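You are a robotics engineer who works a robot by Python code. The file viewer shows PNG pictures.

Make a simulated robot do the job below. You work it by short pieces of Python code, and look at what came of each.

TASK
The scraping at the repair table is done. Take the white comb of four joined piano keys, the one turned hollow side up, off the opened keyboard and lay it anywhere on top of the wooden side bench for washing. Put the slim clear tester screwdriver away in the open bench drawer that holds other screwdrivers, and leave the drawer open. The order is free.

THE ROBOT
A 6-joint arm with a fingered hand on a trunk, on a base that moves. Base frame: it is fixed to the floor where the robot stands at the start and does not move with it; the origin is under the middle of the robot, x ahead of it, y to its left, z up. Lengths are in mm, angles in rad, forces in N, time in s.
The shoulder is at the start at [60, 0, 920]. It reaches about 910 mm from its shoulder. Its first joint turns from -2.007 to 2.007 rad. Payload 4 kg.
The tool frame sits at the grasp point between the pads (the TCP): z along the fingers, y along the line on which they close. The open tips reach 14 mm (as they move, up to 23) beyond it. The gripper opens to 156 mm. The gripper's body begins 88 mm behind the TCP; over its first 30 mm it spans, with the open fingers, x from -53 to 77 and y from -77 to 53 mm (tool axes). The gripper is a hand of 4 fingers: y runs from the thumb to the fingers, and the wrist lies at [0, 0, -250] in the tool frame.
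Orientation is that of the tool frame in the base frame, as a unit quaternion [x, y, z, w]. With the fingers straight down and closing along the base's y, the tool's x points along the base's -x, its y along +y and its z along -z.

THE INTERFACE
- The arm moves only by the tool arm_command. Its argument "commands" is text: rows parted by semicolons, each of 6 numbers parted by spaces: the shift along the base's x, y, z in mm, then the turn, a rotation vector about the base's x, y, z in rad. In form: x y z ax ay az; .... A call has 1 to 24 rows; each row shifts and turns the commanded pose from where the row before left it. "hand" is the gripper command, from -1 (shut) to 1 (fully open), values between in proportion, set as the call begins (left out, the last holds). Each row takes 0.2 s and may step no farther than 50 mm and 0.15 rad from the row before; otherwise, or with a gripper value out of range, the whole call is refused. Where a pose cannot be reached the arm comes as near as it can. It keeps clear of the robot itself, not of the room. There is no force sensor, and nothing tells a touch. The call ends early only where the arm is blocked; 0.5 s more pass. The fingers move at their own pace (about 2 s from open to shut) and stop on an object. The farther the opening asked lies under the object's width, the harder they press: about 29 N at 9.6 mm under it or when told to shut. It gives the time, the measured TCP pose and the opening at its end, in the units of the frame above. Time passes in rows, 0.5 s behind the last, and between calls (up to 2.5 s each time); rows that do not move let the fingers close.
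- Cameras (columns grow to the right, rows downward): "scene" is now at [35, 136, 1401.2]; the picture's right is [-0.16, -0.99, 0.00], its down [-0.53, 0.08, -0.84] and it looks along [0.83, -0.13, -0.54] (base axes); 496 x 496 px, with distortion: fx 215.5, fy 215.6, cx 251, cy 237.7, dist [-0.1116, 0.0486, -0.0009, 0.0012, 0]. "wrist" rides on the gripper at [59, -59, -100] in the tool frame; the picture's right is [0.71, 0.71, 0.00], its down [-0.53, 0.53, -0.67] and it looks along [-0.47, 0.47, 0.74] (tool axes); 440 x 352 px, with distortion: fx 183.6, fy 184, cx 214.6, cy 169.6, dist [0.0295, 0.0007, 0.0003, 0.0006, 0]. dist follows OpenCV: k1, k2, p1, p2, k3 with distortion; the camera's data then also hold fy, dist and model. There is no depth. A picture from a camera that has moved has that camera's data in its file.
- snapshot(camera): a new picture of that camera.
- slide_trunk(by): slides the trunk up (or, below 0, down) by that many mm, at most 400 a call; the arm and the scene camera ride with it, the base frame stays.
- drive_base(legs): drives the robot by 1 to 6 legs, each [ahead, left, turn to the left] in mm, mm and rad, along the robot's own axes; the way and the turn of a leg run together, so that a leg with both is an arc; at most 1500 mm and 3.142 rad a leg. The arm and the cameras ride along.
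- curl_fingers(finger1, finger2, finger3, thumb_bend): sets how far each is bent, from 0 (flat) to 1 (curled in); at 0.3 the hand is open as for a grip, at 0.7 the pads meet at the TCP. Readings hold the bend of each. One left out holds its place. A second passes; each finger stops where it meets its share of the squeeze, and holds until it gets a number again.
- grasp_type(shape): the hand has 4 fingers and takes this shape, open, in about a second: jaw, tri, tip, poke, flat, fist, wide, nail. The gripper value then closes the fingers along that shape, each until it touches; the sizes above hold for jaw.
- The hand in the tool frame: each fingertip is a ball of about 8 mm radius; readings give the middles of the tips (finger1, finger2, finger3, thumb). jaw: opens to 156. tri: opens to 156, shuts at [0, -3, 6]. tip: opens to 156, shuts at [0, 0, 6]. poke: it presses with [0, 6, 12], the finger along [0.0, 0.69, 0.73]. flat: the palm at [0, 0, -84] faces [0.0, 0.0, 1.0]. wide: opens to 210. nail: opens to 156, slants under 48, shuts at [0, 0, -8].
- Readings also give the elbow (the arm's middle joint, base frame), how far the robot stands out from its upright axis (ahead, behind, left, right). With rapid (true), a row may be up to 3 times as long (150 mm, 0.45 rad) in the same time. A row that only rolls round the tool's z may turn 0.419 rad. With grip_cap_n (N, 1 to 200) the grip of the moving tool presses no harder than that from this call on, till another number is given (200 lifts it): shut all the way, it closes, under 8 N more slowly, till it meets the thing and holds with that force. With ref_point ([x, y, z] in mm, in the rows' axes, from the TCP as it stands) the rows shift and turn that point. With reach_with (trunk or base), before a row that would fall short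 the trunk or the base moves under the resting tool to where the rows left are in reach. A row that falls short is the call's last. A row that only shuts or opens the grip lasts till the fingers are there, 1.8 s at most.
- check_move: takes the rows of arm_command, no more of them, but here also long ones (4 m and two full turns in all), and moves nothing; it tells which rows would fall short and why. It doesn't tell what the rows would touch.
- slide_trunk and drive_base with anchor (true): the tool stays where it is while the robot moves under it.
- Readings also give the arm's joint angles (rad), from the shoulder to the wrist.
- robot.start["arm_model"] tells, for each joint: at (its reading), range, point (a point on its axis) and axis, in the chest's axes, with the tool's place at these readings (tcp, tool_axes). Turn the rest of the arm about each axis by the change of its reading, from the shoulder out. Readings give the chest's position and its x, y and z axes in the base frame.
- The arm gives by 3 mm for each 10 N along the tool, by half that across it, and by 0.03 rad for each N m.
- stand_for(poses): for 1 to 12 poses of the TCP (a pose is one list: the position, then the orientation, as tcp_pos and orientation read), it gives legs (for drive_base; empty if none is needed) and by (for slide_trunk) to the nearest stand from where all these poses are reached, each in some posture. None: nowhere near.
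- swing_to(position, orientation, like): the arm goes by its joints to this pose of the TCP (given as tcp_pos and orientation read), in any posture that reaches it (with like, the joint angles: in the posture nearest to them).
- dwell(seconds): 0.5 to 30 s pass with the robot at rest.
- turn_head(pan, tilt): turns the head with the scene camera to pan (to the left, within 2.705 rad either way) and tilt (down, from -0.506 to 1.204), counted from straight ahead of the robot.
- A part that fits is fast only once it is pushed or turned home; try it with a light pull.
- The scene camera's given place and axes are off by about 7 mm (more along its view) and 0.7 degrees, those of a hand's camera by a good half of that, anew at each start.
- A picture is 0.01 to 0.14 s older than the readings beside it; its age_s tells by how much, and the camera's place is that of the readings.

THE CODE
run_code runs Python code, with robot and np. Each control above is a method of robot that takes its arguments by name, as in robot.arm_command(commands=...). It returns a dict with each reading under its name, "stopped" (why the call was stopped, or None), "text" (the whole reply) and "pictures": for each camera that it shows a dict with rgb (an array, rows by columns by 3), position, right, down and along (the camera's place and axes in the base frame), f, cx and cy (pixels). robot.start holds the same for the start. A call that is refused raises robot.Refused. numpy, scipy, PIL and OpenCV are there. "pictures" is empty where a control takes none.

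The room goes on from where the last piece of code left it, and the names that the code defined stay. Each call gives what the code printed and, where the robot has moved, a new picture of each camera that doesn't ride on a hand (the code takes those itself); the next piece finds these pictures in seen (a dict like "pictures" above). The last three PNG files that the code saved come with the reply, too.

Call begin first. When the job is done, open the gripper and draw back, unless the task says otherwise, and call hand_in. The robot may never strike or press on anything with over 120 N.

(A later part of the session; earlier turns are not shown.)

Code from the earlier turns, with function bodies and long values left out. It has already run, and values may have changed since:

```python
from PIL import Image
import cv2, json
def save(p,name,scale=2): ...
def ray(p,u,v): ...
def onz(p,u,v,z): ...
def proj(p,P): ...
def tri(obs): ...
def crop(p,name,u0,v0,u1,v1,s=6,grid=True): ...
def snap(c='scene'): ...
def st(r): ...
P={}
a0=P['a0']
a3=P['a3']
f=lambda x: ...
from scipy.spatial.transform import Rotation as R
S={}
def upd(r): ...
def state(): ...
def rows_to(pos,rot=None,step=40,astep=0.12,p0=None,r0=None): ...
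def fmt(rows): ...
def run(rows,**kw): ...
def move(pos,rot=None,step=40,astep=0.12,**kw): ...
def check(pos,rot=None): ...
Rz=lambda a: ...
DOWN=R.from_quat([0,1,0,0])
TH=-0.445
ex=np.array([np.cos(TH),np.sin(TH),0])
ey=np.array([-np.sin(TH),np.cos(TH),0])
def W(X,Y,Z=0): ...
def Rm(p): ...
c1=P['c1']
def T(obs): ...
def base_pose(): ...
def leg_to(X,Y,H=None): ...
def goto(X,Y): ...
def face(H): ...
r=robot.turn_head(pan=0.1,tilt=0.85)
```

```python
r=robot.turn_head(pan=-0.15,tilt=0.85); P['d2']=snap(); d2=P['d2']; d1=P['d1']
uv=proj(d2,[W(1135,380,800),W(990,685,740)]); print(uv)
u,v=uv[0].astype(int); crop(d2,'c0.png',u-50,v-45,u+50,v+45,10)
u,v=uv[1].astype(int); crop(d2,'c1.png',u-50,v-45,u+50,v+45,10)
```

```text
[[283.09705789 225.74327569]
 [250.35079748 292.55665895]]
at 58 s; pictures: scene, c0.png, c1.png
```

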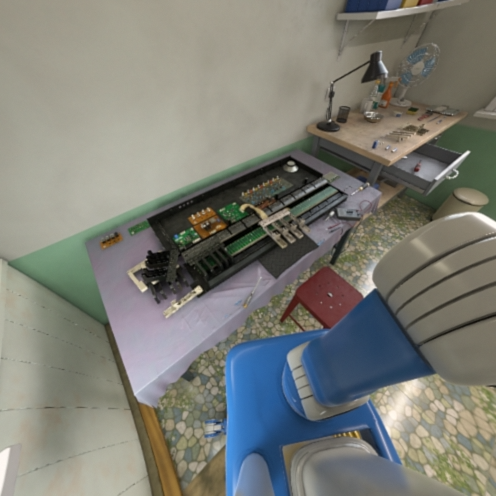

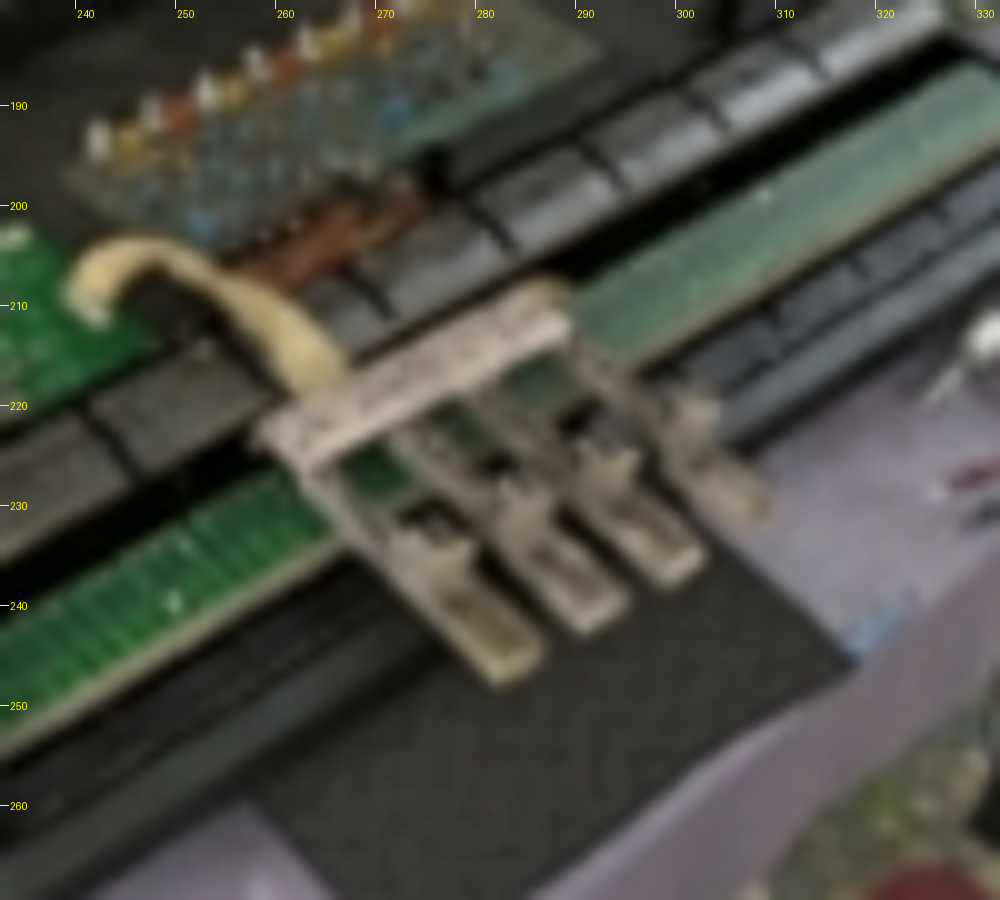

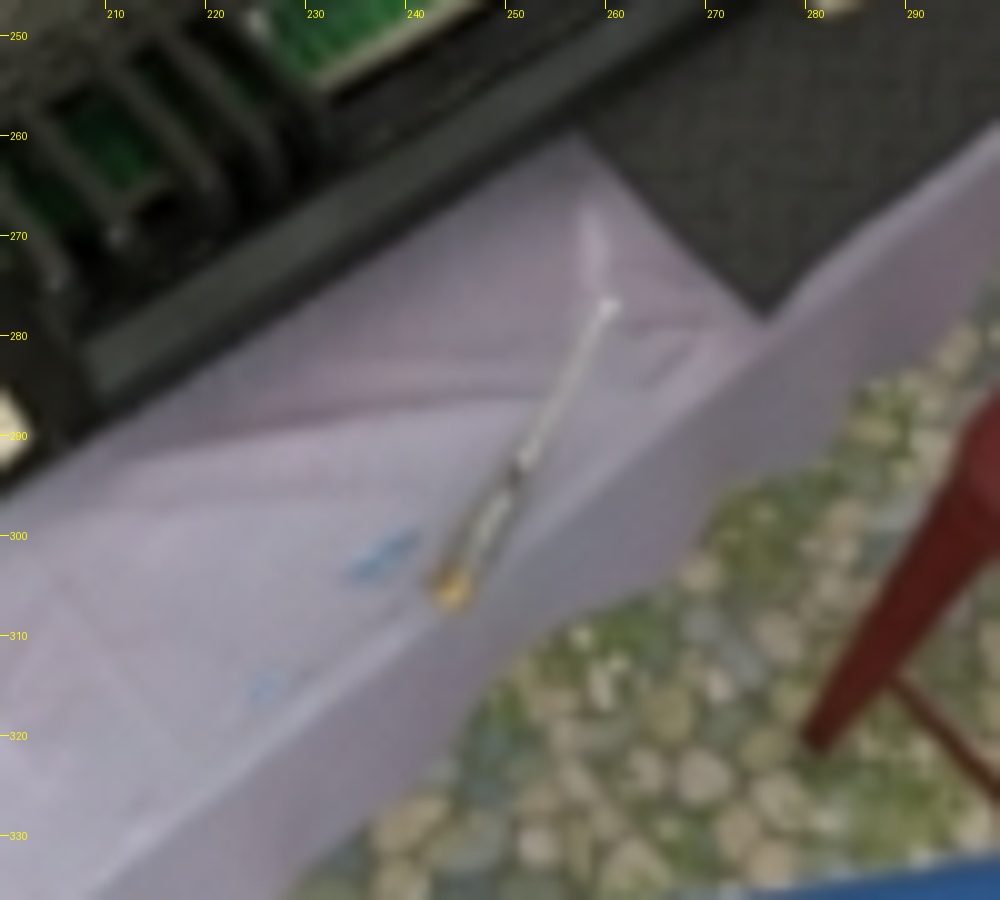

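```python
def ROT(th): return Rz(TH+th)*DOWN
def tcp(): return Rm(S['tcp_pos']).tolist()
state()
r=move(W(1000,500,1050),ROT(-np.pi/2)); st(r)
upd(robot.grasp_type(shape='tip'))
print(check(W(1110,400,930),ROT(-np.pi/2)))
r=move(W(1110,400,930),ROT(-np.pi/2)); st(r); print(tcp(), r['fingertips'])
P['w1']=snap('wrist'); save(P['w1'],'w1.png',3)
```

```text
{'t': 61.5, 'stopped': None, 'tcp_pos': [1118.3, 21.0, 1049.4], 'orientation': [0.846, 0.533, -0.001, -0.002], 'gripper_width': 155.9, 'joint angles': [0.155, 0.227, 0.0, 1.562, -0.002, 1.356, -0.675], 'robot x, y, heading': [889.2, 478.4, -0.961], 'chest position': [888.4, 478.9, 1045.8], 'elbow': [966.2, 333.1, 1340.0]}
every row is in reach
fingertips at the last pose, as now bent (base frame): [[1223.0, -15.0, 939.0], [1253.0, -154.0, 924.0], [1127.0, -218.0, 939.0], [1098.0, -80.0, 925.0]]
{'t': 64.5, 'stopped': None, 'tcp_pos': [1175.9, -119.4, 928.3], 'orientation': [0.846, 0.533, 0.001, 0.0], 'gripper_width': 155.7, 'joint angles': [0.171, 0.838, 0.0, 0.974, 0.0, 1.332, -0.691], 'robot x, y, heading': [889.3, 478.3, -0.961], 'chest position': [889.3, 478.3, 1045.1], 'elbow': [1028.8, 197.1, 1224.4]}
[1112.8, 398.4, 928.3] [[114.4, 0.6, -11.5], [0.3, 86.7, 6.4], [-115.2, 0.1, -11.6], [0.0, -85.3, 5.8]]
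at 65 s; pictures: scene, w1.png
```

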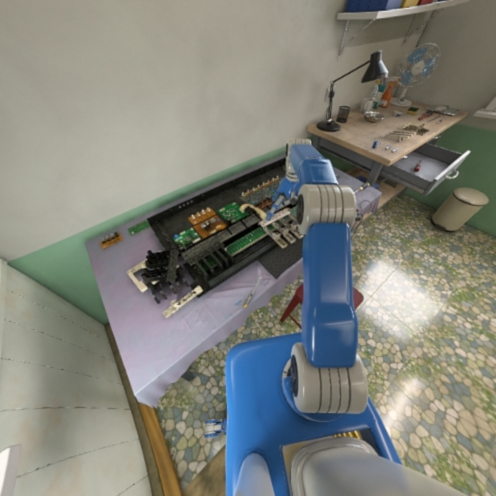

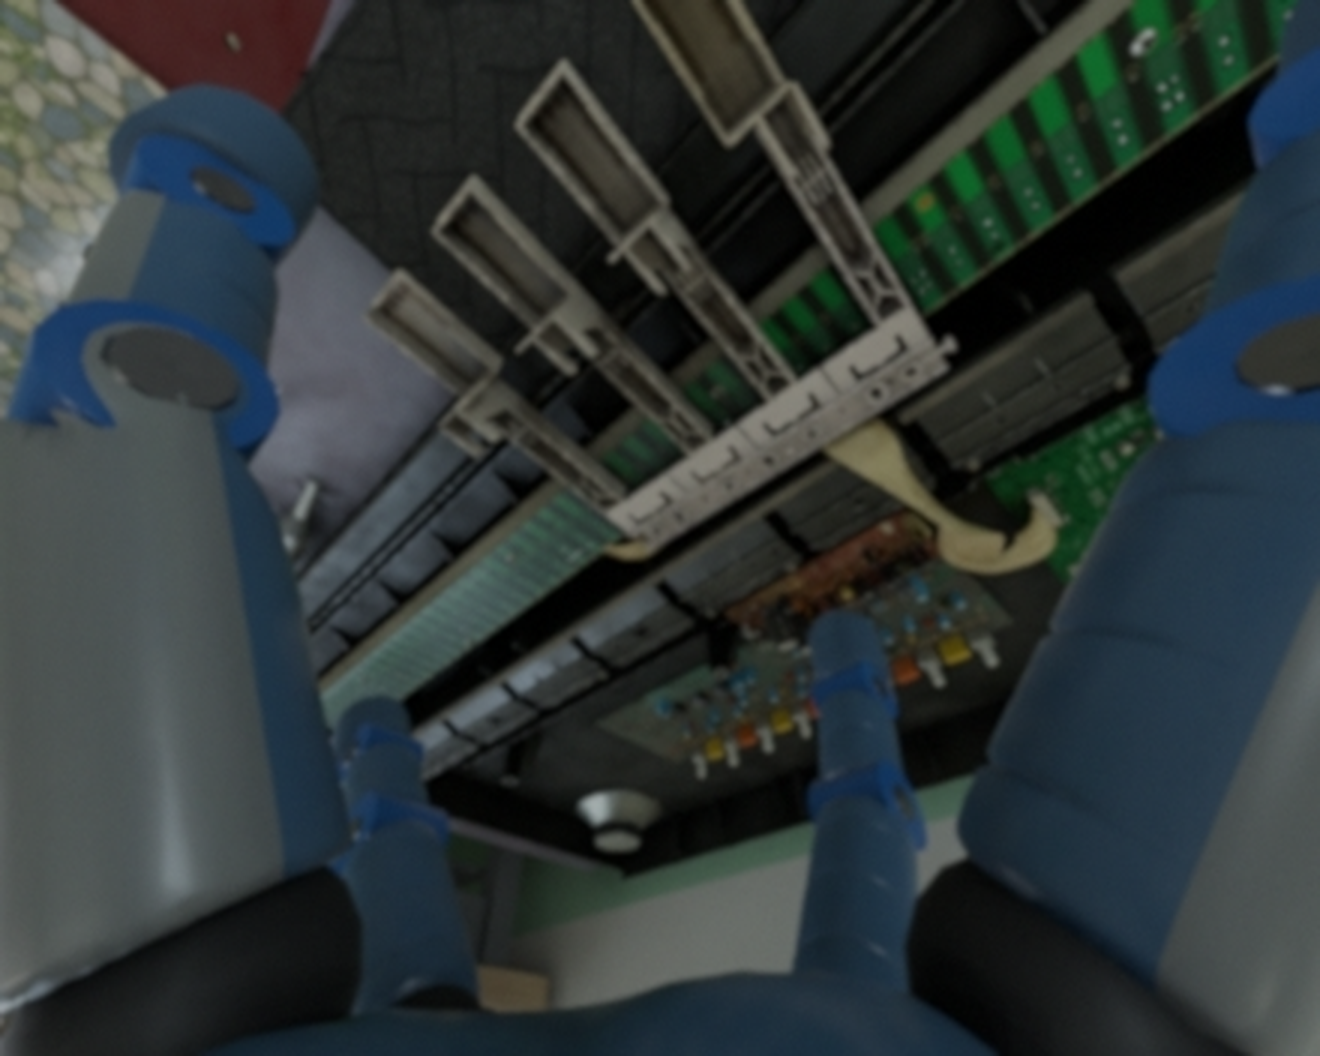

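```python
r=move(W(1050,440,900),ROT(-np.pi/2)); print(tcp())
P['w2']=snap('wrist'); save(P['w2'],'w2.png',3)
r=move(W(1060,330,910),ROT(-np.pi/2+0.6)); print(tcp())
P['w3']=snap('wrist'); save(P['w3'],'w3.png',3)
r=move(W(1150,440,900),ROT(-np.pi/2-0.8)); print(tcp())
P['w4']=snap('wrist'); save(P['w4'],'w4.png',3)
for k in('w1','w2','w3','w4'): print(Rm(P[k]['position']))
```

```text
[1047.4, 442.2, 902.8]
[1058.9, 329.5, 910.7]
[1150.4, 438.3, 898.9]
[1054.4  458.4 1027.1]
[ 988.9  500.3 1003. ]
[ 979.7  345.7 1010.6]
[1151.6  523.3  998.7]
at 71 s; pictures: scene, w2.png, w3.png, w4.png
```

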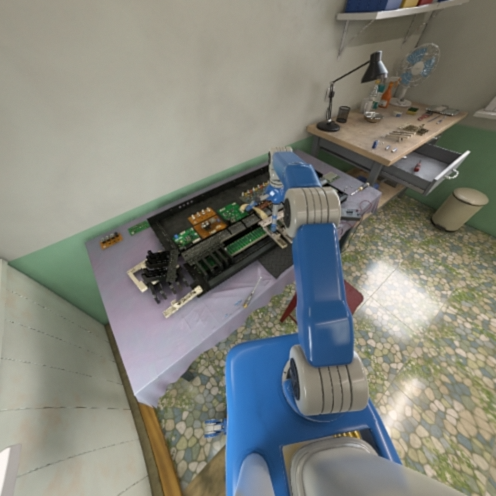

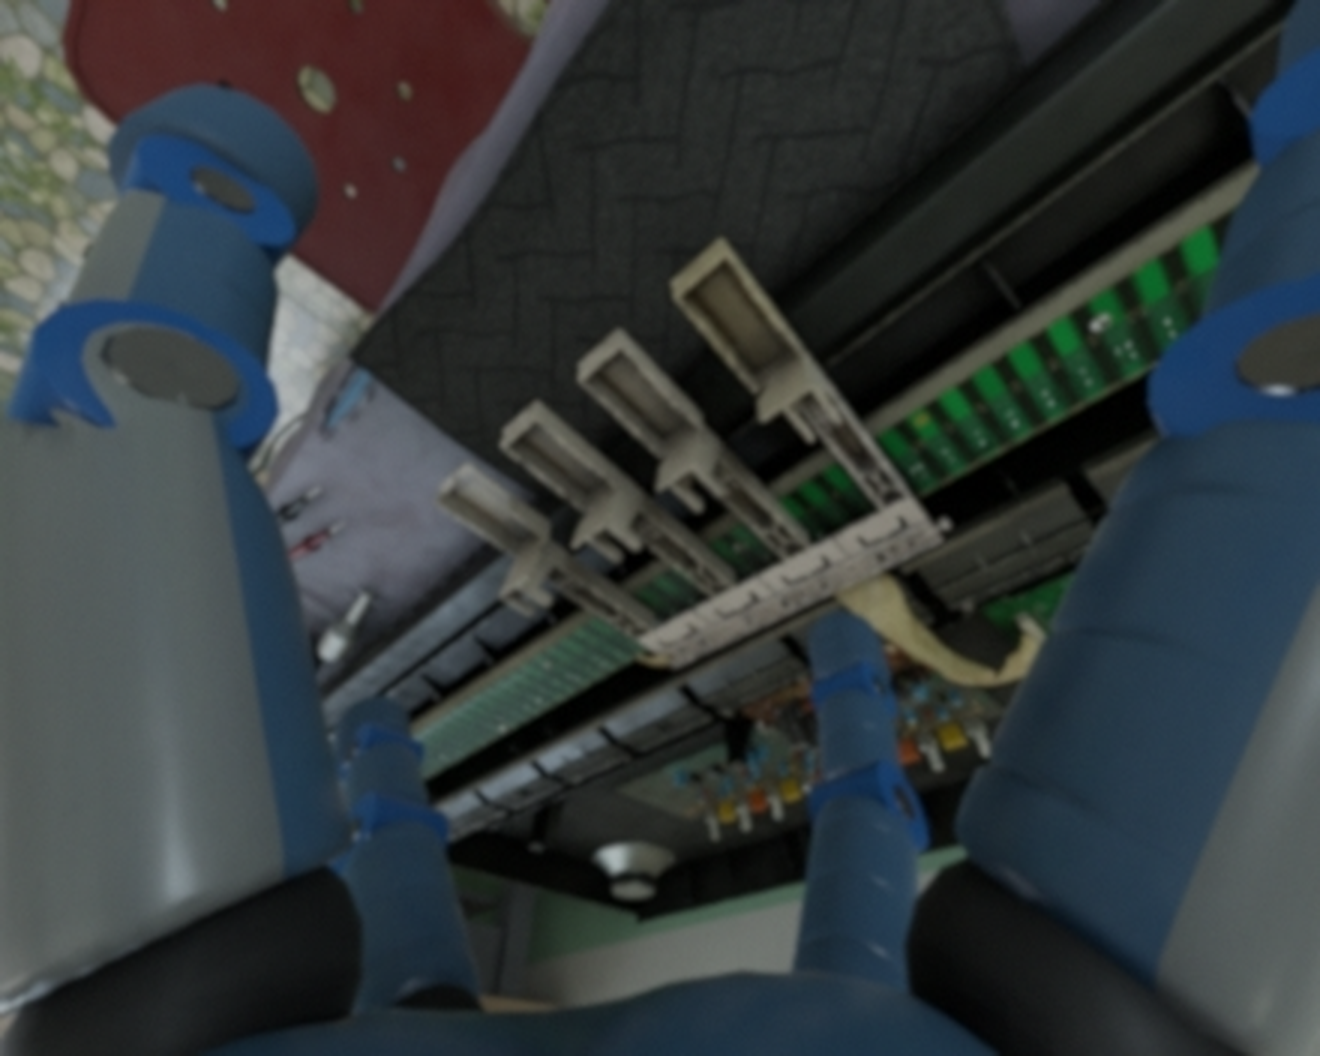

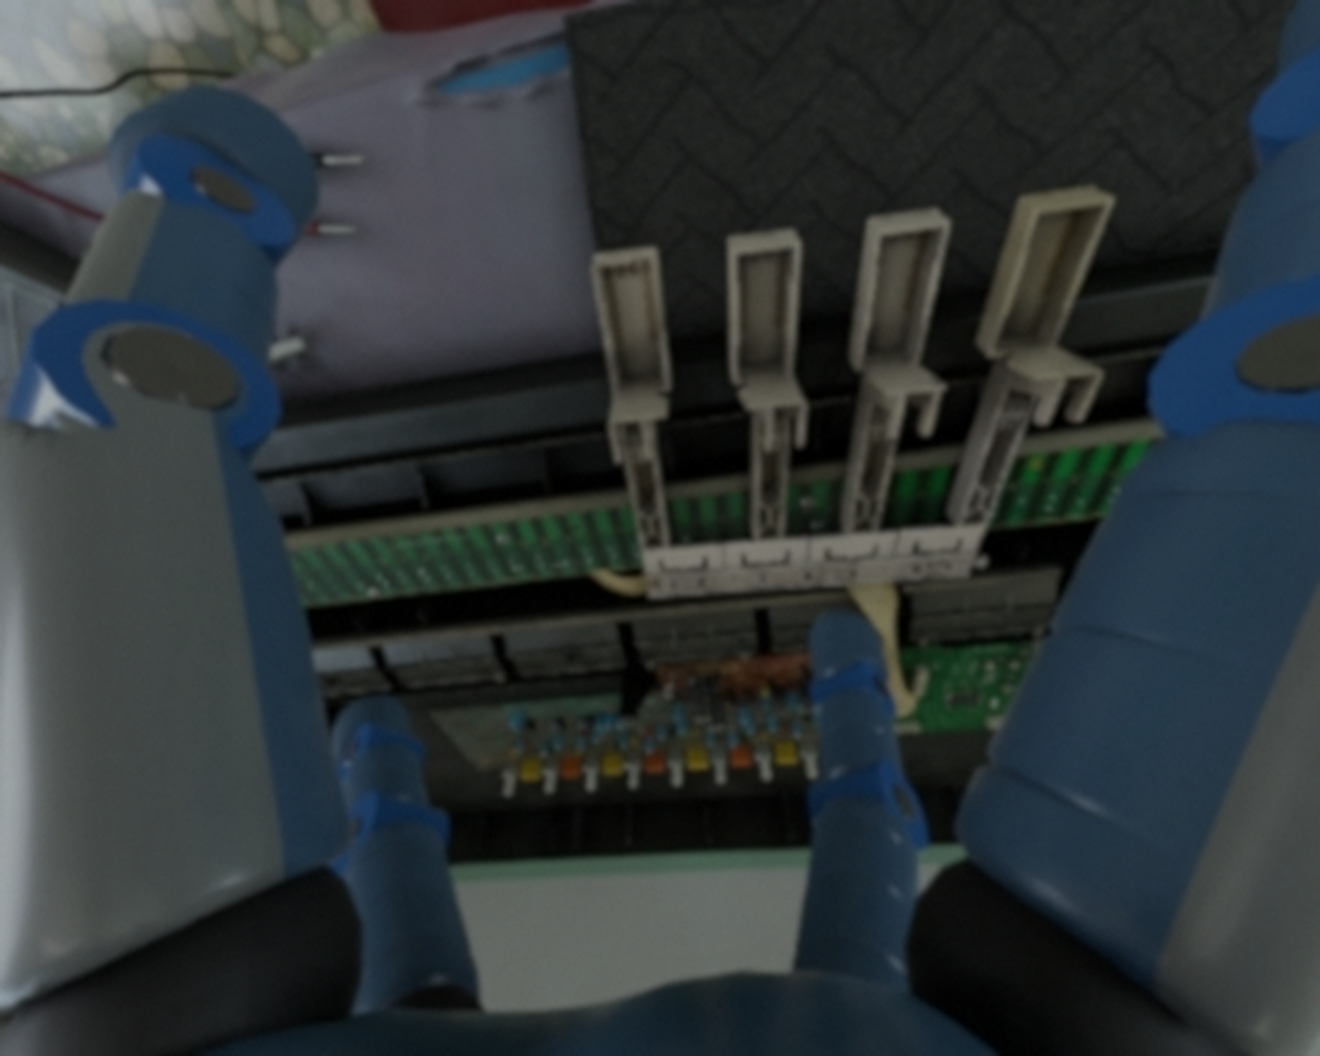

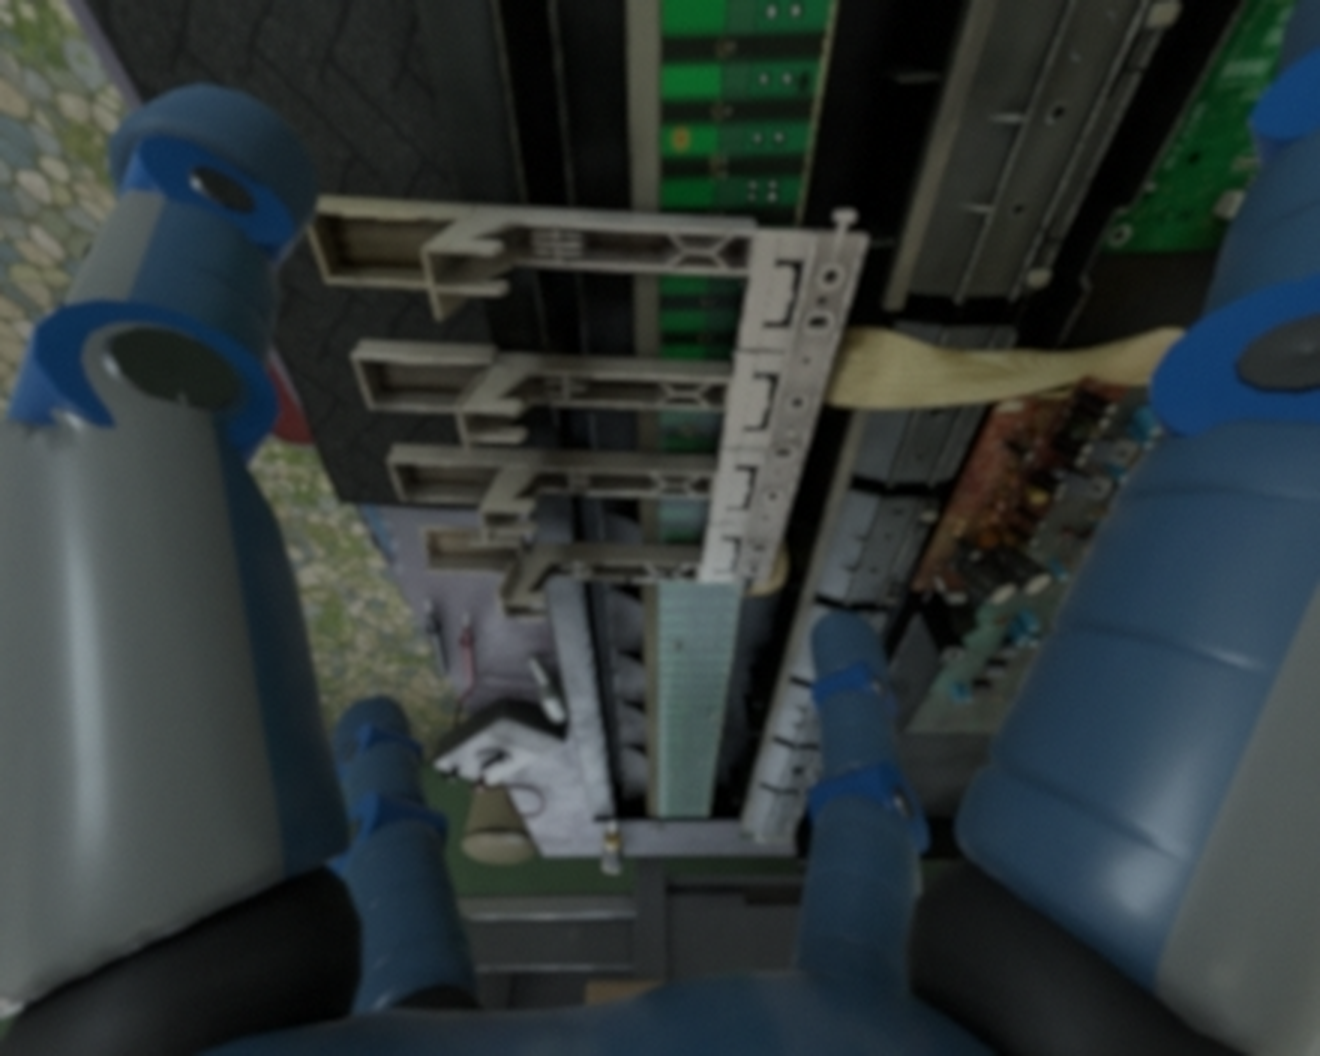

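```python
def T3(s=3,**kw):
    return T([(P[k],(u+.5)/s-.5,(v+.5)/s-.5) for k,(u,v) in kw.items()])
print('bar front L',T3(w1=(918,308),w2=(912,498),w3=(984,525),w4=(757,229)))
print('bar back L',T3(w1=(950,368),w2=(943,540),w3=(970,574),w4=(866,235)))
print('bar front R',T3(w1=(609,516),w2=(640,640),w3=(644,549),w4=(699,580)))
print('bar back R',T3(w1=(650,553),w2=(676,668),w3=(648,600),w4=(763,586)))
print('key2 front L',T3(w1=(563,62),w2=(620,333),w3=(950,219),w4=(352,353)))
print('key2 front R',T3(w1=(516,125),w2=(577,377),w3=(875,225),w4=(368,408)))
print('key3 front L',T3(w1=(473,177),w2=(538,404),w3=(800,238),w4=(388,461)))
print('key3 front R',T3(w1=(431,231),w2=(501,441),w3=(730,243),w4=(400,502)))
print('key4 front R',T3(w1=(368,315),w2=(439,497),w3=(593,261)))
print('key1 front L',T3(w2=(724,243),w3=(1113,198)))
print('key1 front R',T3(w2=(671,290),w3=(1027,206),w4=(325,282)))
print('hook1 top L',T3(w1=(793,86),w3=(1101,372),w4=(424,250)))
print('hook1 top R',T3(w1=(728,143),w2=(760,420),w3=(1033,382),w4=(438,320)))
print('hook2 topR',T3(w1=(611,260),w2=(660,490),w4=(467,455)))
print('pcb yellow',T3(w1=(925,202),w2=(923,421),w3=(1036,464),w4=(681,138)))
print('mat corner',T3(w2=(352,355),w3=(566,18),w4=(343,502)))
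print('pin',T3(w1=(951,343),w2=(945,523),w3=(982,562),w4=(845,214)))
def ortho(p,X0,X1,Y0,Y1,z,s=4):
    Xs=np.arange(X1,X0,-1/s);Ys=np.arange(Y1,Y0,-1/s)
    XX,YY=np.meshgrid(Xs,Ys,indexing='ij')
    pts=XX.reshape(-1,1)*ex+YY.reshape(-1,1)*ey+np.array([0,0,z])
    Q=pts-np.array(p['position']); c=np.stack([Q@p['right'],Q@p['down'],Q@p['along']],1)
    x=c[:,0]/c[:,2];y=c[:,1]/c[:,2];r2=x*x+y*y;k1,k2,p1,p2,k3=p['dist']
    g=1+k1*r2+k2*r2*r2
    u=p['f']*(x*g+2*p1*x*y+p2*(r2+2*x*x))+p['cx'];v=p['fy']*(y*g+p1*(r2+2*y*y)+2*p2*x*y)+p['cy']
    u[c[:,2]<=0]=-99
    im=cv2.remap(p['rgb'],u.reshape(XX.shape).astype('f'),v.reshape(XX.shape).astype('f'),cv2.INTER_CUBIC)
    return im
def orthos(keys,name,X0,X1,Y0,Y1,z,s=3,g=20,gain=1.4,marks=()):
    from PIL import ImageDraw
    ims=[]
    for k in keys:
        im=Image.fromarray(np.clip(ortho(P[k],X0,X1,Y0,Y1,z,s)*gain,0,255).astype('uint8')); d=ImageDraw.Draw(im)
        for X in range(int(np.ceil(X0/g)*g),int(X1),g):
            d.text((2,(X1-X)*s-5),str(X),fill=(255,255,0))
            for Y in range(int(np.ceil(Y0/g)*g),int(Y1),g):
                x,y=(Y1-Y)*s,(X1-X)*s; d.line([(x-2,y),(x+2,y)],fill=(255,255,0)); d.line([(x,y-2),(x,y+2)],fill=(255,255,0))
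        for Y in range(int(np.ceil(Y0/g)*g),int(Y1),g): d.text(((Y1-Y)*s-8,2),str(Y),fill=(255,255,0))
        for X,Y,rr in marks:
            x,y=(Y1-Y)*s,(X1-X)*s; d.ellipse([x-rr*s,y-rr*s,x+rr*s,y+rr*s],outline=(255,0,0))
        ims.append(np.array(im))
    Image.fromarray(np.hstack(ims)).save(name)
orthos(['w1','w4'],'o.png',1020,1280,260,490,800)
```

```text
bar front L ([1187.8, 471.2, 815.4], [1.6, 1.1, 1.4, 2.0])
bar back L ([1219.9, 469.2, 817.7], [0.5, 1.1, 0.8, 1.6])
bar front R ([1177.6, 307.5, 815.1], [0.9, 0.7, 0.7, 1.6])
bar back R ([1210.8, 304.6, 818.2], [0.9, 0.2, 2.9, 2.7])
key2 front L ([1045.6, 432.1, 810.5], [0.3, 1.6, 1.9, 0.6])
key2 front R ([1044.1, 409.0, 811.3], [0.7, 0.7, 0.9, 1.6])
key3 front L ([1042.8, 385.6, 810.0], [1.1, 2.1, 2.0, 1.6])
key3 front R ([1041.1, 361.9, 811.0], [0.6, 0.7, 0.7, 0.9])
key4 front R ([1039.9, 313.9, 807.4], [0.4, 0.3, 0.1])
key1 front L ([1048.5, 478.5, 812.4], [1.9, 1.9])
key1 front R ([1046.8, 456.2, 810.1], [0.8, 2.0, 1.6])
hook1 top L ([1093.4, 475.3, 841.3], [0.4, 1.1, 1.2])
hook1 top R ([1091.6, 455.1, 841.0], [0.8, 1.0, 2.6, 2.0])
hook2 topR ([1088.3, 409.0, 841.8], [0.1, 0.2, 0.2])
pcb yellow ([1163.6, 492.7, 802.9], [0.9, 0.9, 1.4, 1.6])
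mat corner ([977.1, 316.5, 758.6], [0.3, 0.7, 0.8])
pin ([1212.7, 474.4, 815.5], [0.9, 1.1, 1.7, 1.6])
at 71 s; pictures: o.png
```

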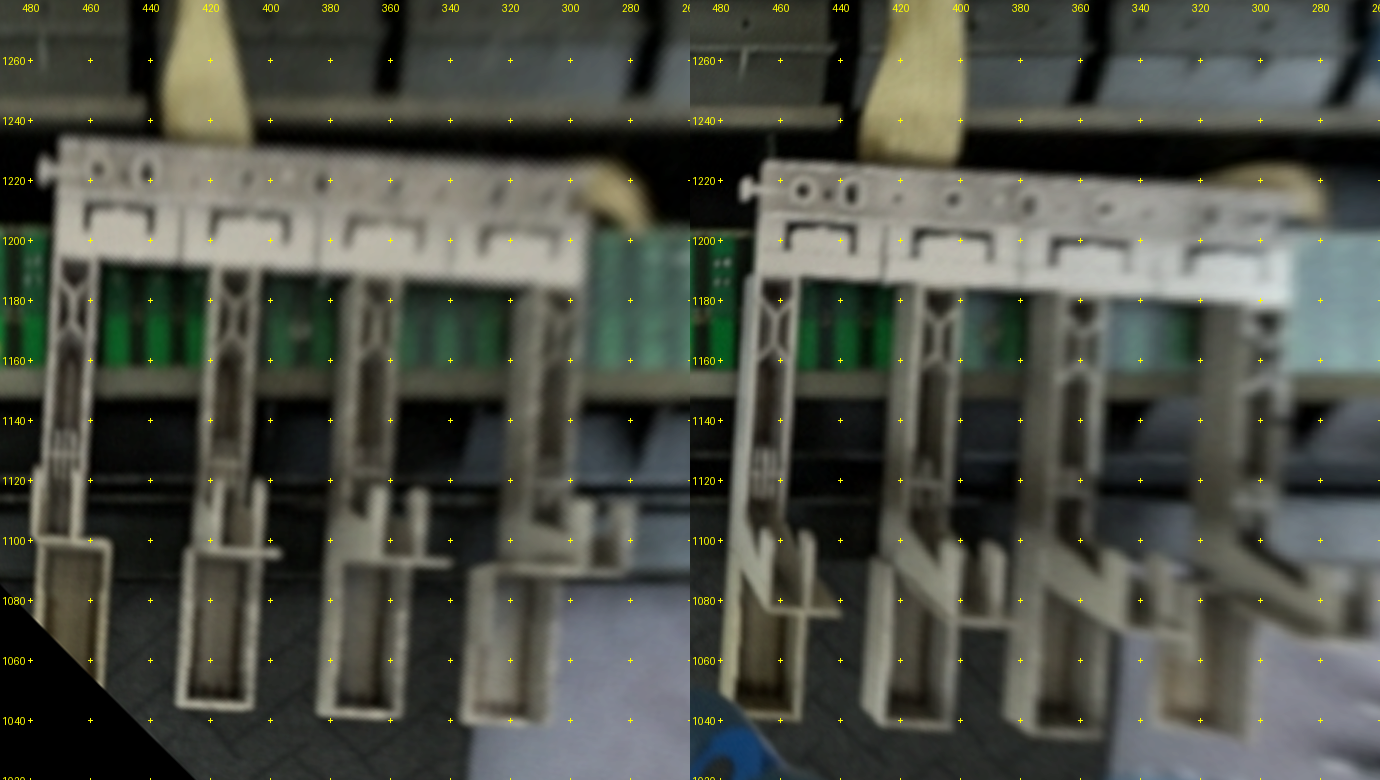

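```python
CA=-0.06
def hand(w): return float(np.clip(w/78-1,-1,1))
print(check(W(1130,393,900),ROT(CA)))
r=move(W(1130,393,900),ROT(CA),hand=hand(80)); 
r=run([np.zeros(6)]*3); st(r); print(tcp(),r['fingertips'],r['bend'])
P['w5']=snap('wrist'); save(P['w5'],'w5.png',3)
orthos(['w1','w4','w5'],'o.png',1070,1230,320,470,814,s=4,g=10)
```

```text
every row is in reach
fingertips at the last pose, as now bent (base frame): [[1091.0, -76.0, 911.0], [1233.0, -56.0, 893.0], [1292.0, -187.0, 910.0], [1150.0, -207.0, 894.0]]
{'t': 76.5, 'stopped': None, 'tcp_pos': [1189.9, -130.3, 901.1], 'orientation': [0.248, 0.969, -0.001, -0.002], 'gripper_width': 80.0, 'joint angles': [0.159, 0.946, 0.0, 0.86, -0.003, 1.339, -2.19], 'robot x, y, heading': [889.3, 478.4, -0.961], 'chest position': [887.5, 478.4, 1044.7], 'elbow': [1039.8, 182.9, 1197.8]}
[1130.1, 394.6, 901.1] [[109.8, 0.3, -7.3], [0.4, 48.6, 5.7], [-113.4, -0.5, -9.6], [-0.3, -47.7, 5.8]] [0.08, 0.5, 0.03, 0.5]
at 77 s; pictures: scene, w5.png, o.png
```

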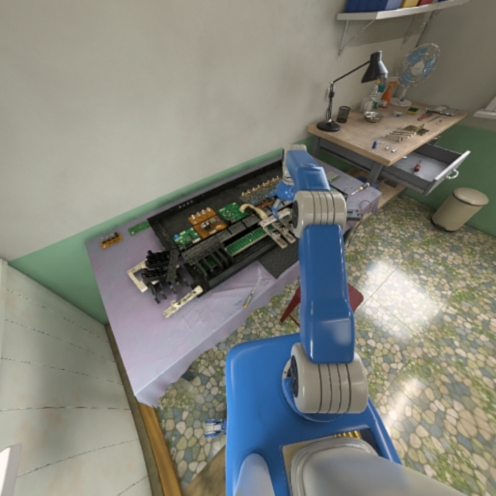

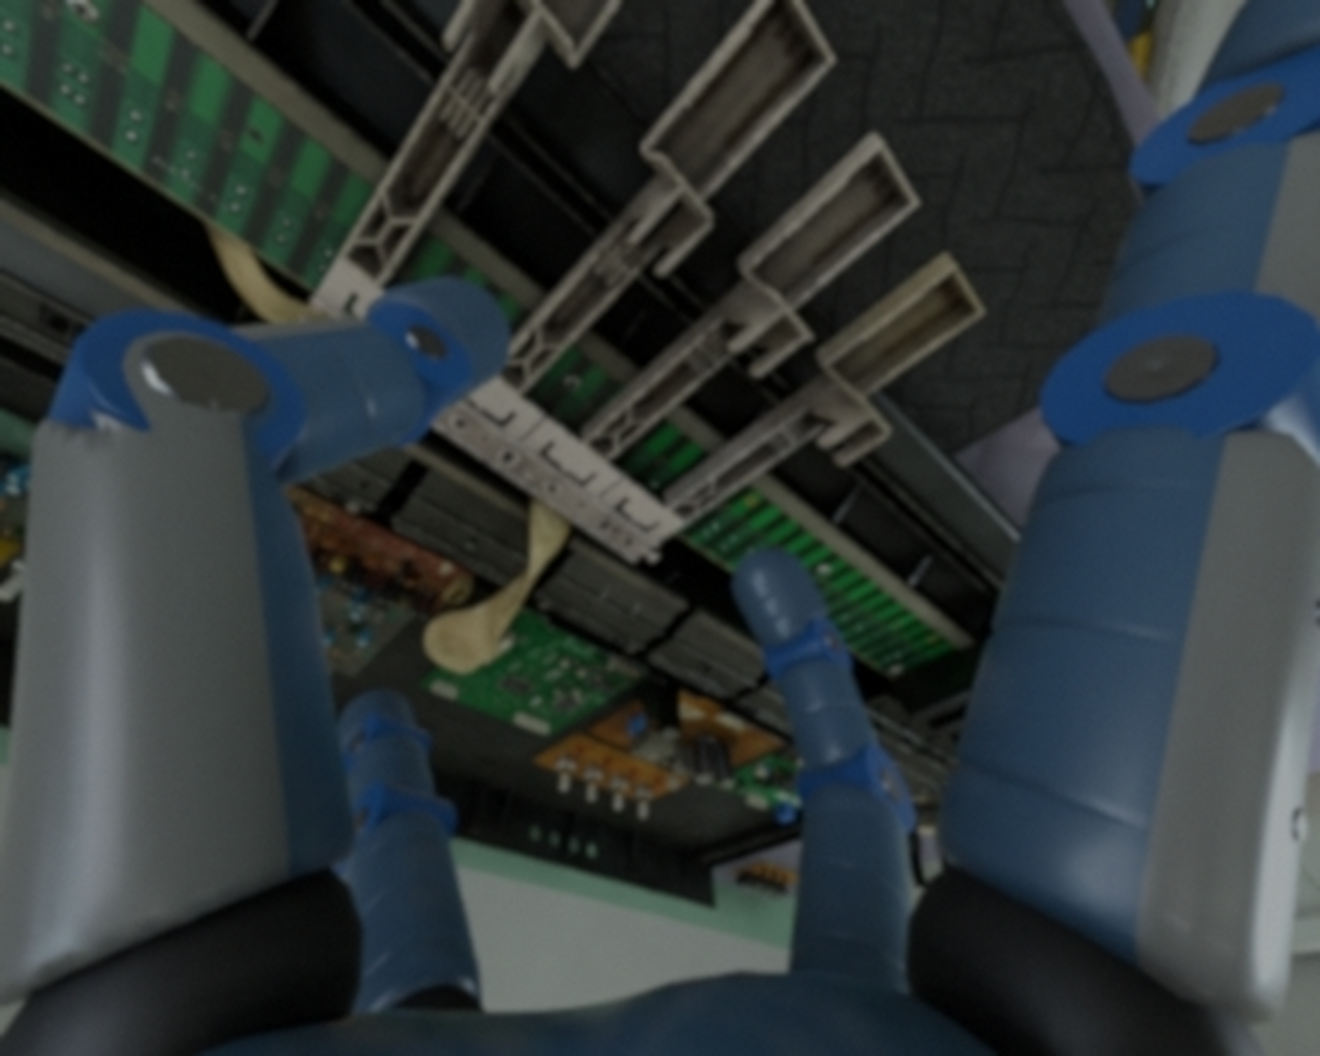

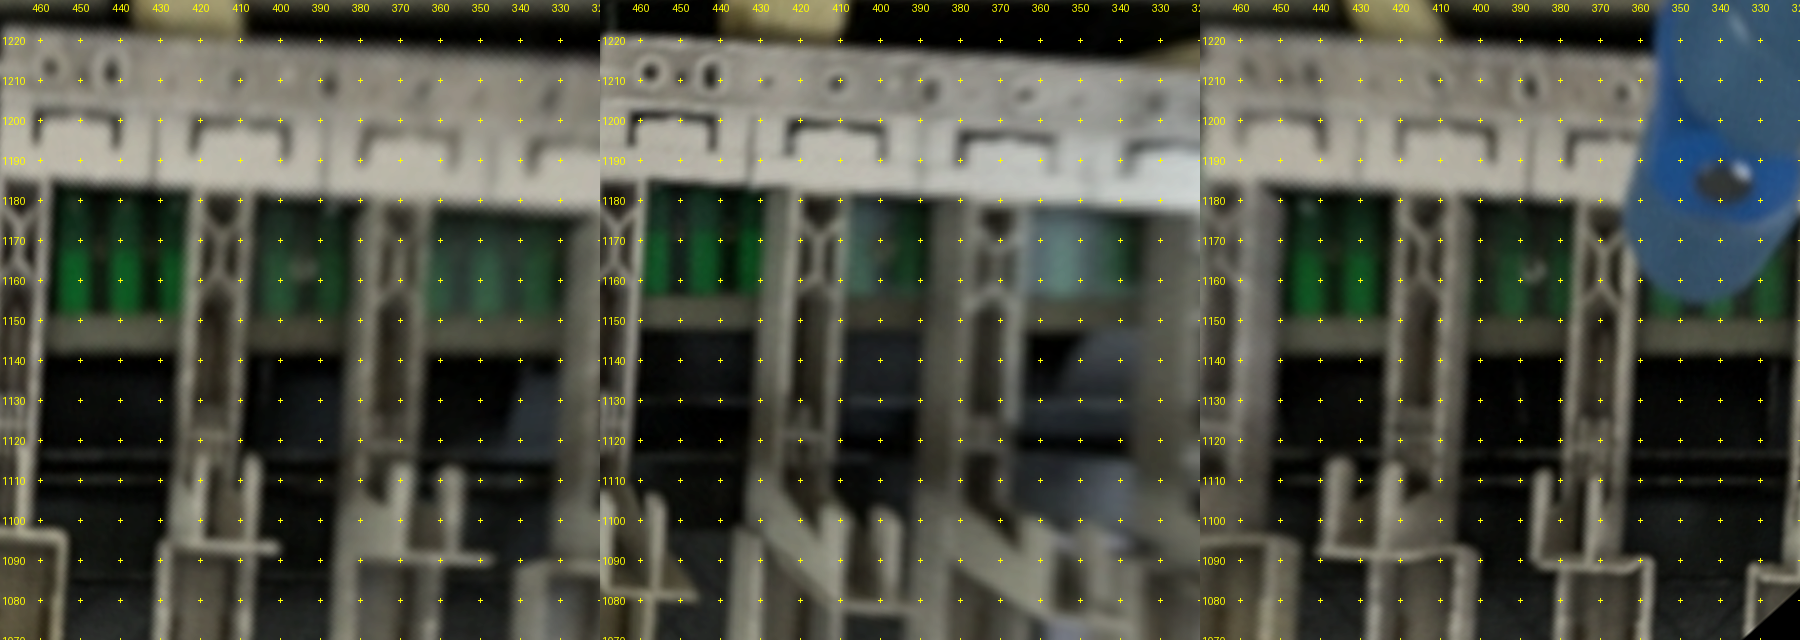

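```python
ims=[]
for z in (795,805,815,825):
    orthos(['w1','w4','w5','w3'],'t.png',1210,1320,340,460,z,s=2,g=20,gain=2.0)
    ims.append(np.array(Image.open('t.png')))
Image.fromarray(np.vstack(ims)).resize((960*3//2,880*3//2)).save('o.png')
import os; os.remove('t.png')
print('rail joint',T3(w1=(772,514),w4=(850,485),w3=(762,608),w2=(684,688)))
print('rail joint2',T3(w1=(662,586),w4=(816,603),w3=(625,622)))
```

```text
rail joint ([1214.9, 361.1, 835.3], [16.8, 27.3, 3.7, 43.5])
rail joint2 ([1241.8, 284.0, 810.5], [1.1, 0.6, 0.6])
at 77 s; pictures: o.png
```

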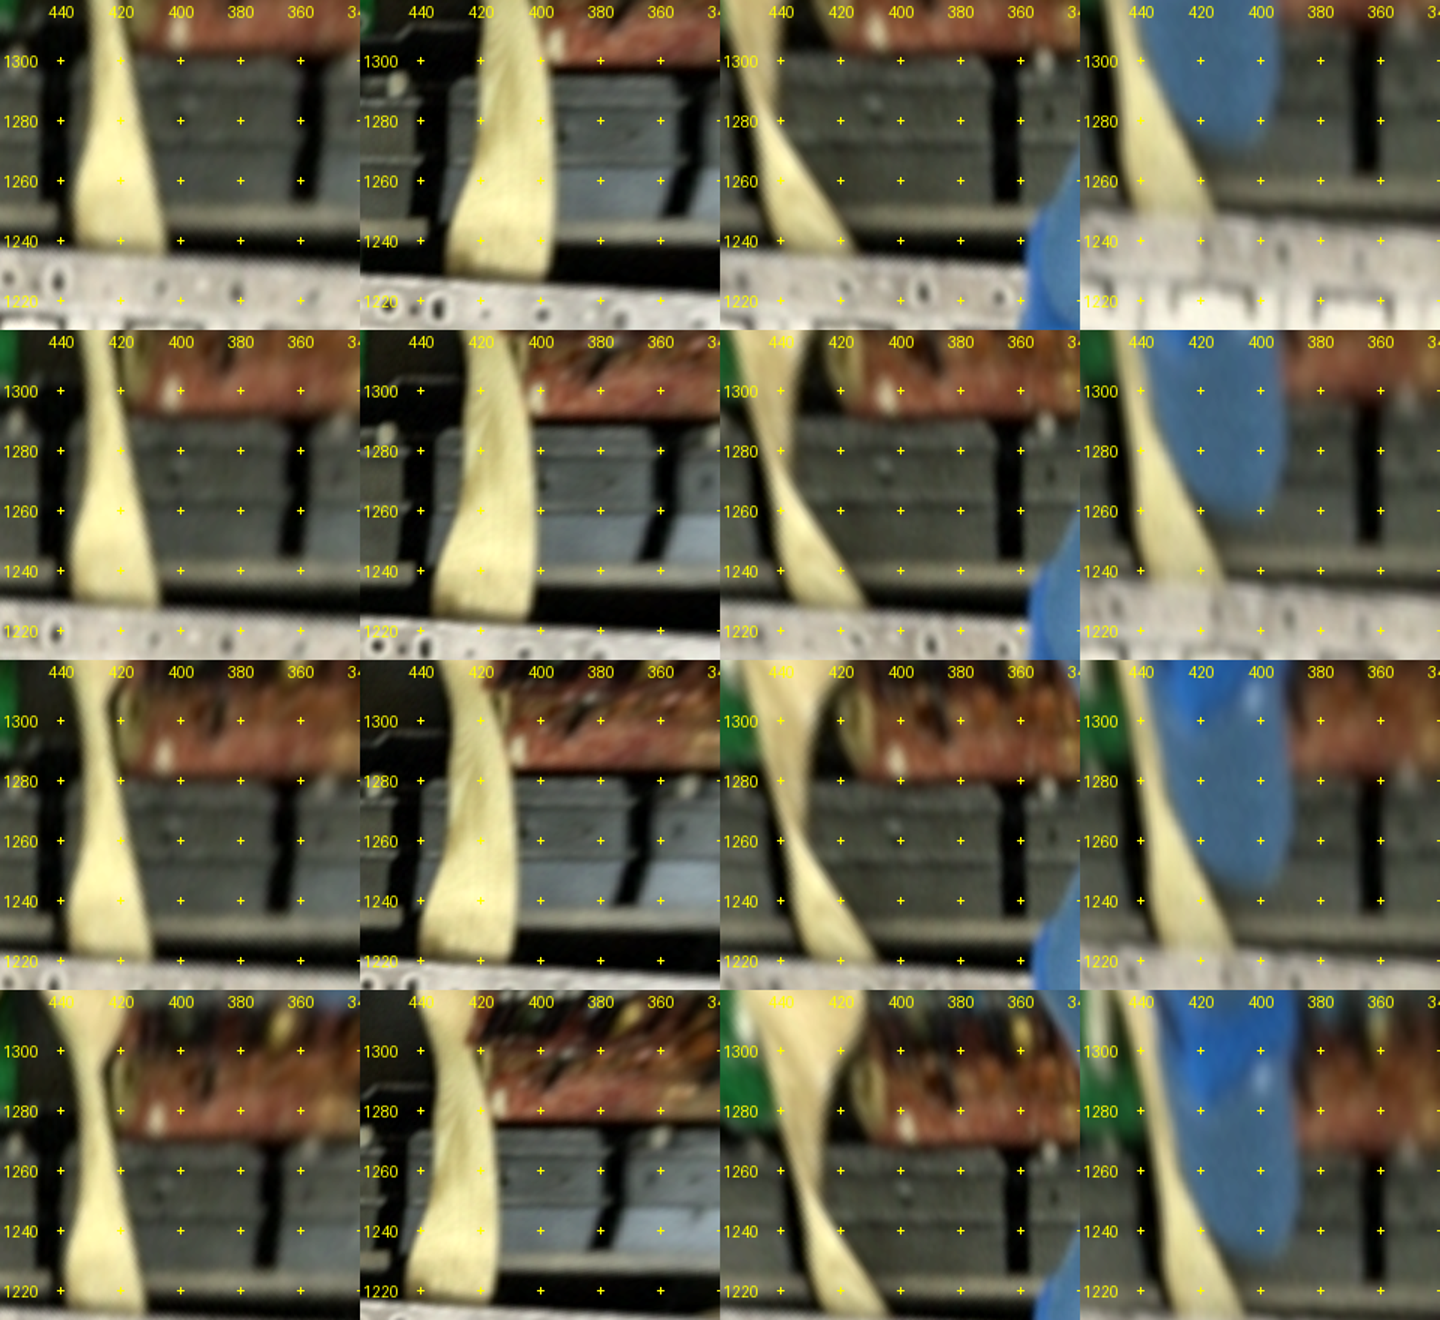

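```python
def mv(X,Y,Z,rot=None,step=40,fix=True,**kw):
    state()
    r=move(W(X,Y,Z),rot,step=step,**kw)
    if r['stopped']: return r
    r=state()
    if fix and np.linalg.norm(np.array(S['tcp_pos'])-W(X,Y,Z))>1.2 and np.linalg.norm(np.array(S['tcp_pos'])-W(X,Y,Z))<8:
        r=move(W(X,Y,Z),rot); r=state()
    print('tcp',tcp(),'w',S['gripper_width']); return r
def tips():
    Rr=R.from_quat(S['orientation']); return [Rm(np.array(S['tcp_pos'])+Rr.apply(t)).tolist() for t in S['fingertips']]
def tipsW():
    Rr=R.from_quat(S['orientation']); return [np.array(S['tcp_pos'])+Rr.apply(t) for t in S['fingertips']]
def overlay(p,pts,name,s=3,gain=1.3):
    from PIL import ImageDraw
    im=Image.fromarray(np.clip(p['rgb']*gain,0,255).astype('uint8')); im=im.resize((im.width*s,im.height*s),Image.BICUBIC); d=ImageDraw.Draw(im)
    for (u,v) in proj(p,pts):
        x,y=(u+.5)*s-.5,(v+.5)*s-.5; d.ellipse([x-3,y-3,x+3,y+3],outline=(255,0,0),width=2)
    im.save(name)
mv(1131,394.5,850,ROT(CA),step=15,hand=hand(69))
print(tips())
P['w6']=snap('wrist'); tw=tipsW()
overlay(P['w6'],tw+[np.r_[t[:2],811] for t in (tw[1],tw[3])],'w6.png')
orthos(['w5','w6'],'o.png',1070,1230,320,470,814,s=4,g=10,marks=[(t[0],t[1],8) for t in tips()])
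p=snap(); crop(p,'c0.png',235,170,335,260,9)
```

```text
tcp [1131.9, 394.6, 848.6] w 69.3
[[1018.4, 401.6, 858.3], [1134.1, 436.2, 842.3], [1243.8, 387.4, 857.8], [1128.8, 352.9, 842.3]]
at 80 s; pictures: scene, w6.png, o.png, c0.png
```

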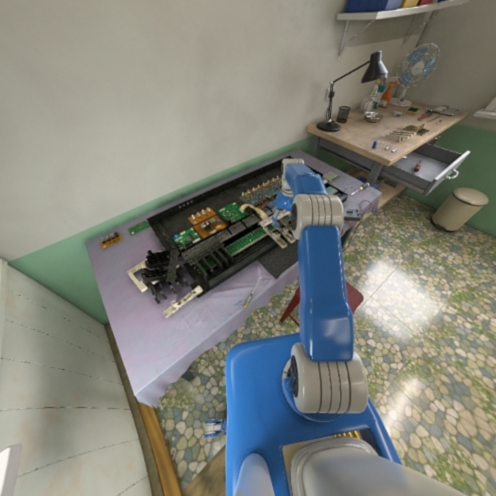

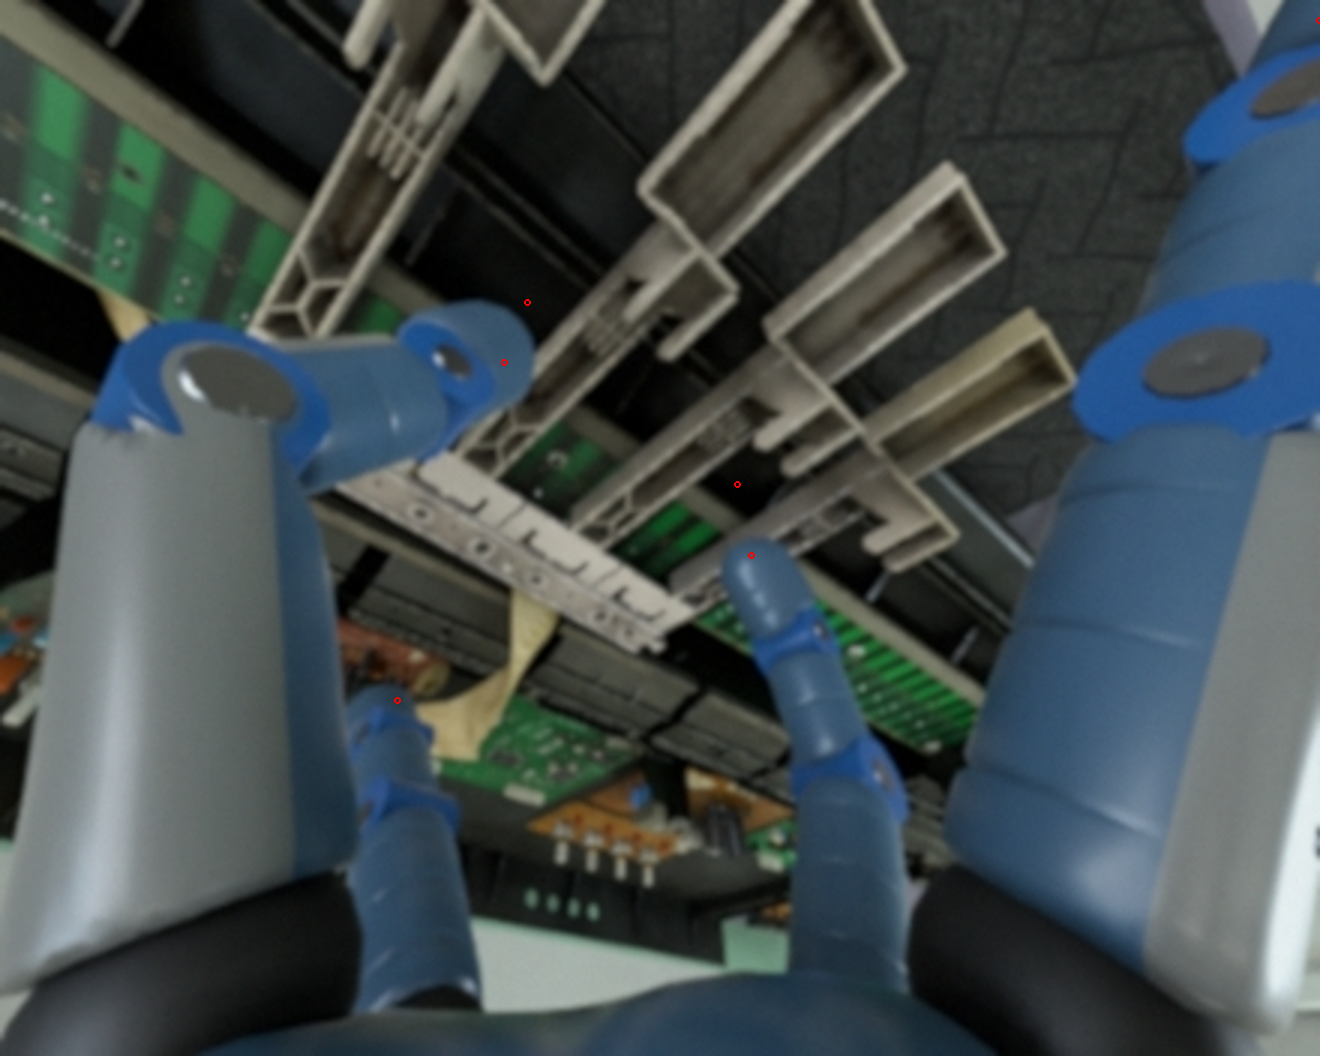

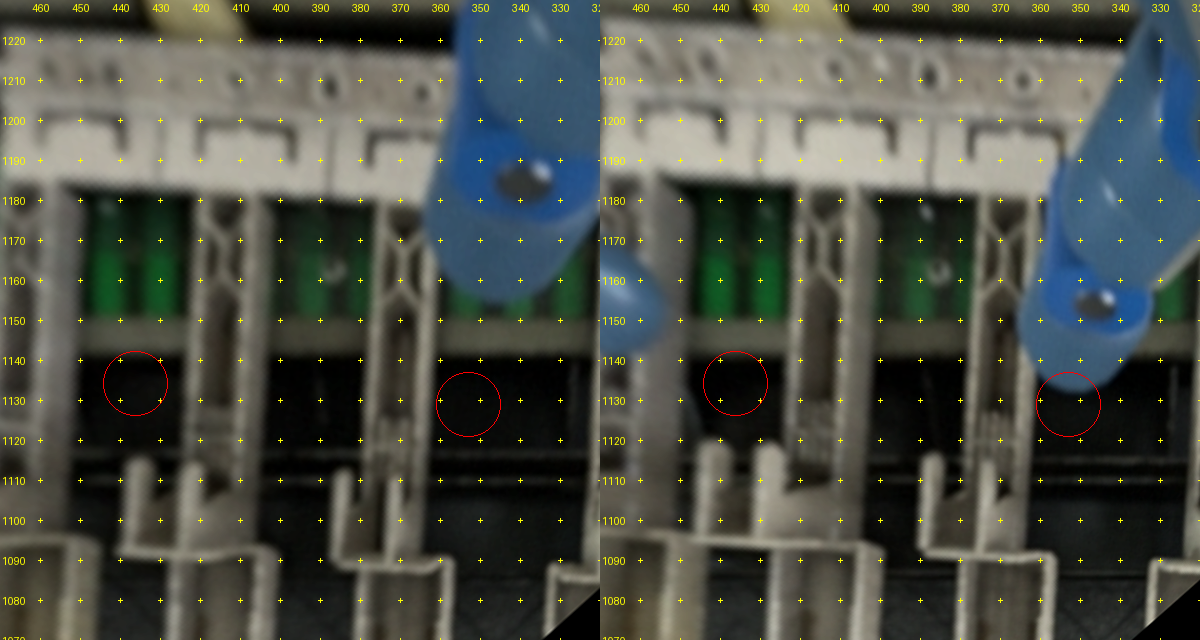

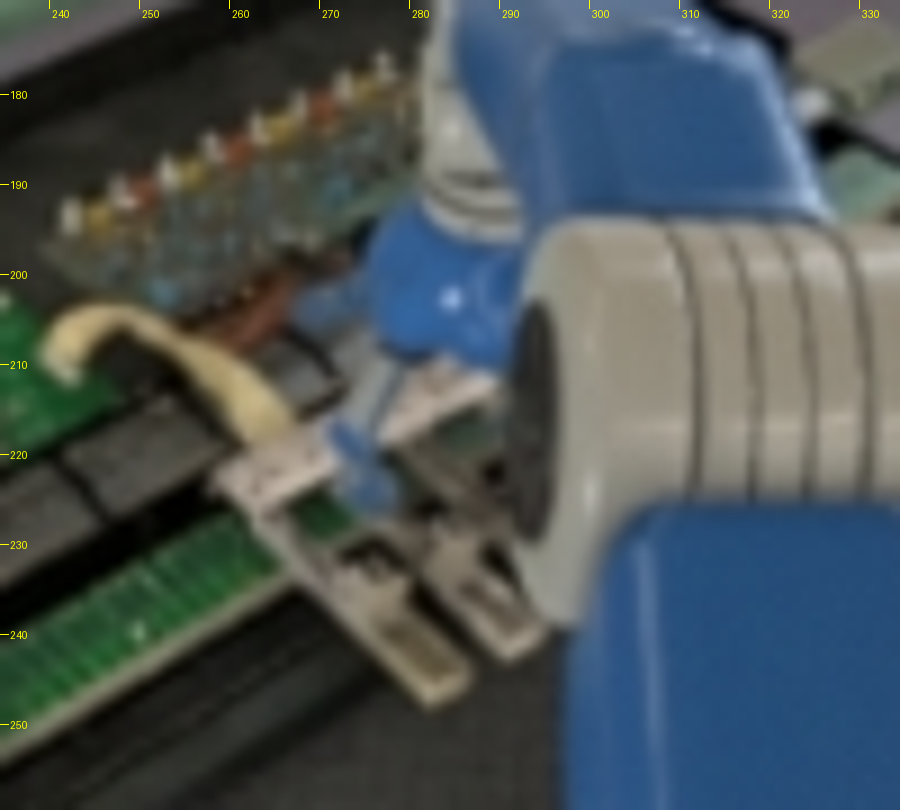

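```python
mv(1131,393.5,816,ROT(CA),step=8)
print(tips())
P['w7']=snap('wrist'); tw=tipsW()
overlay(P['w7'],tw,'w7.png')
orthos(['w6','w7'],'o.png',1070,1230,320,470,814,s=4,g=10,marks=[(t[0],t[1],8) for t in tips()])
```

```text
tcp [1131.5, 393.3, 815.8] w 69.3
[[1018.1, 400.6, 825.4], [1133.9, 434.8, 809.1], [1243.4, 385.8, 825.1], [1128.3, 351.5, 809.9]]
at 84 s; pictures: scene, w7.png, o.png
```

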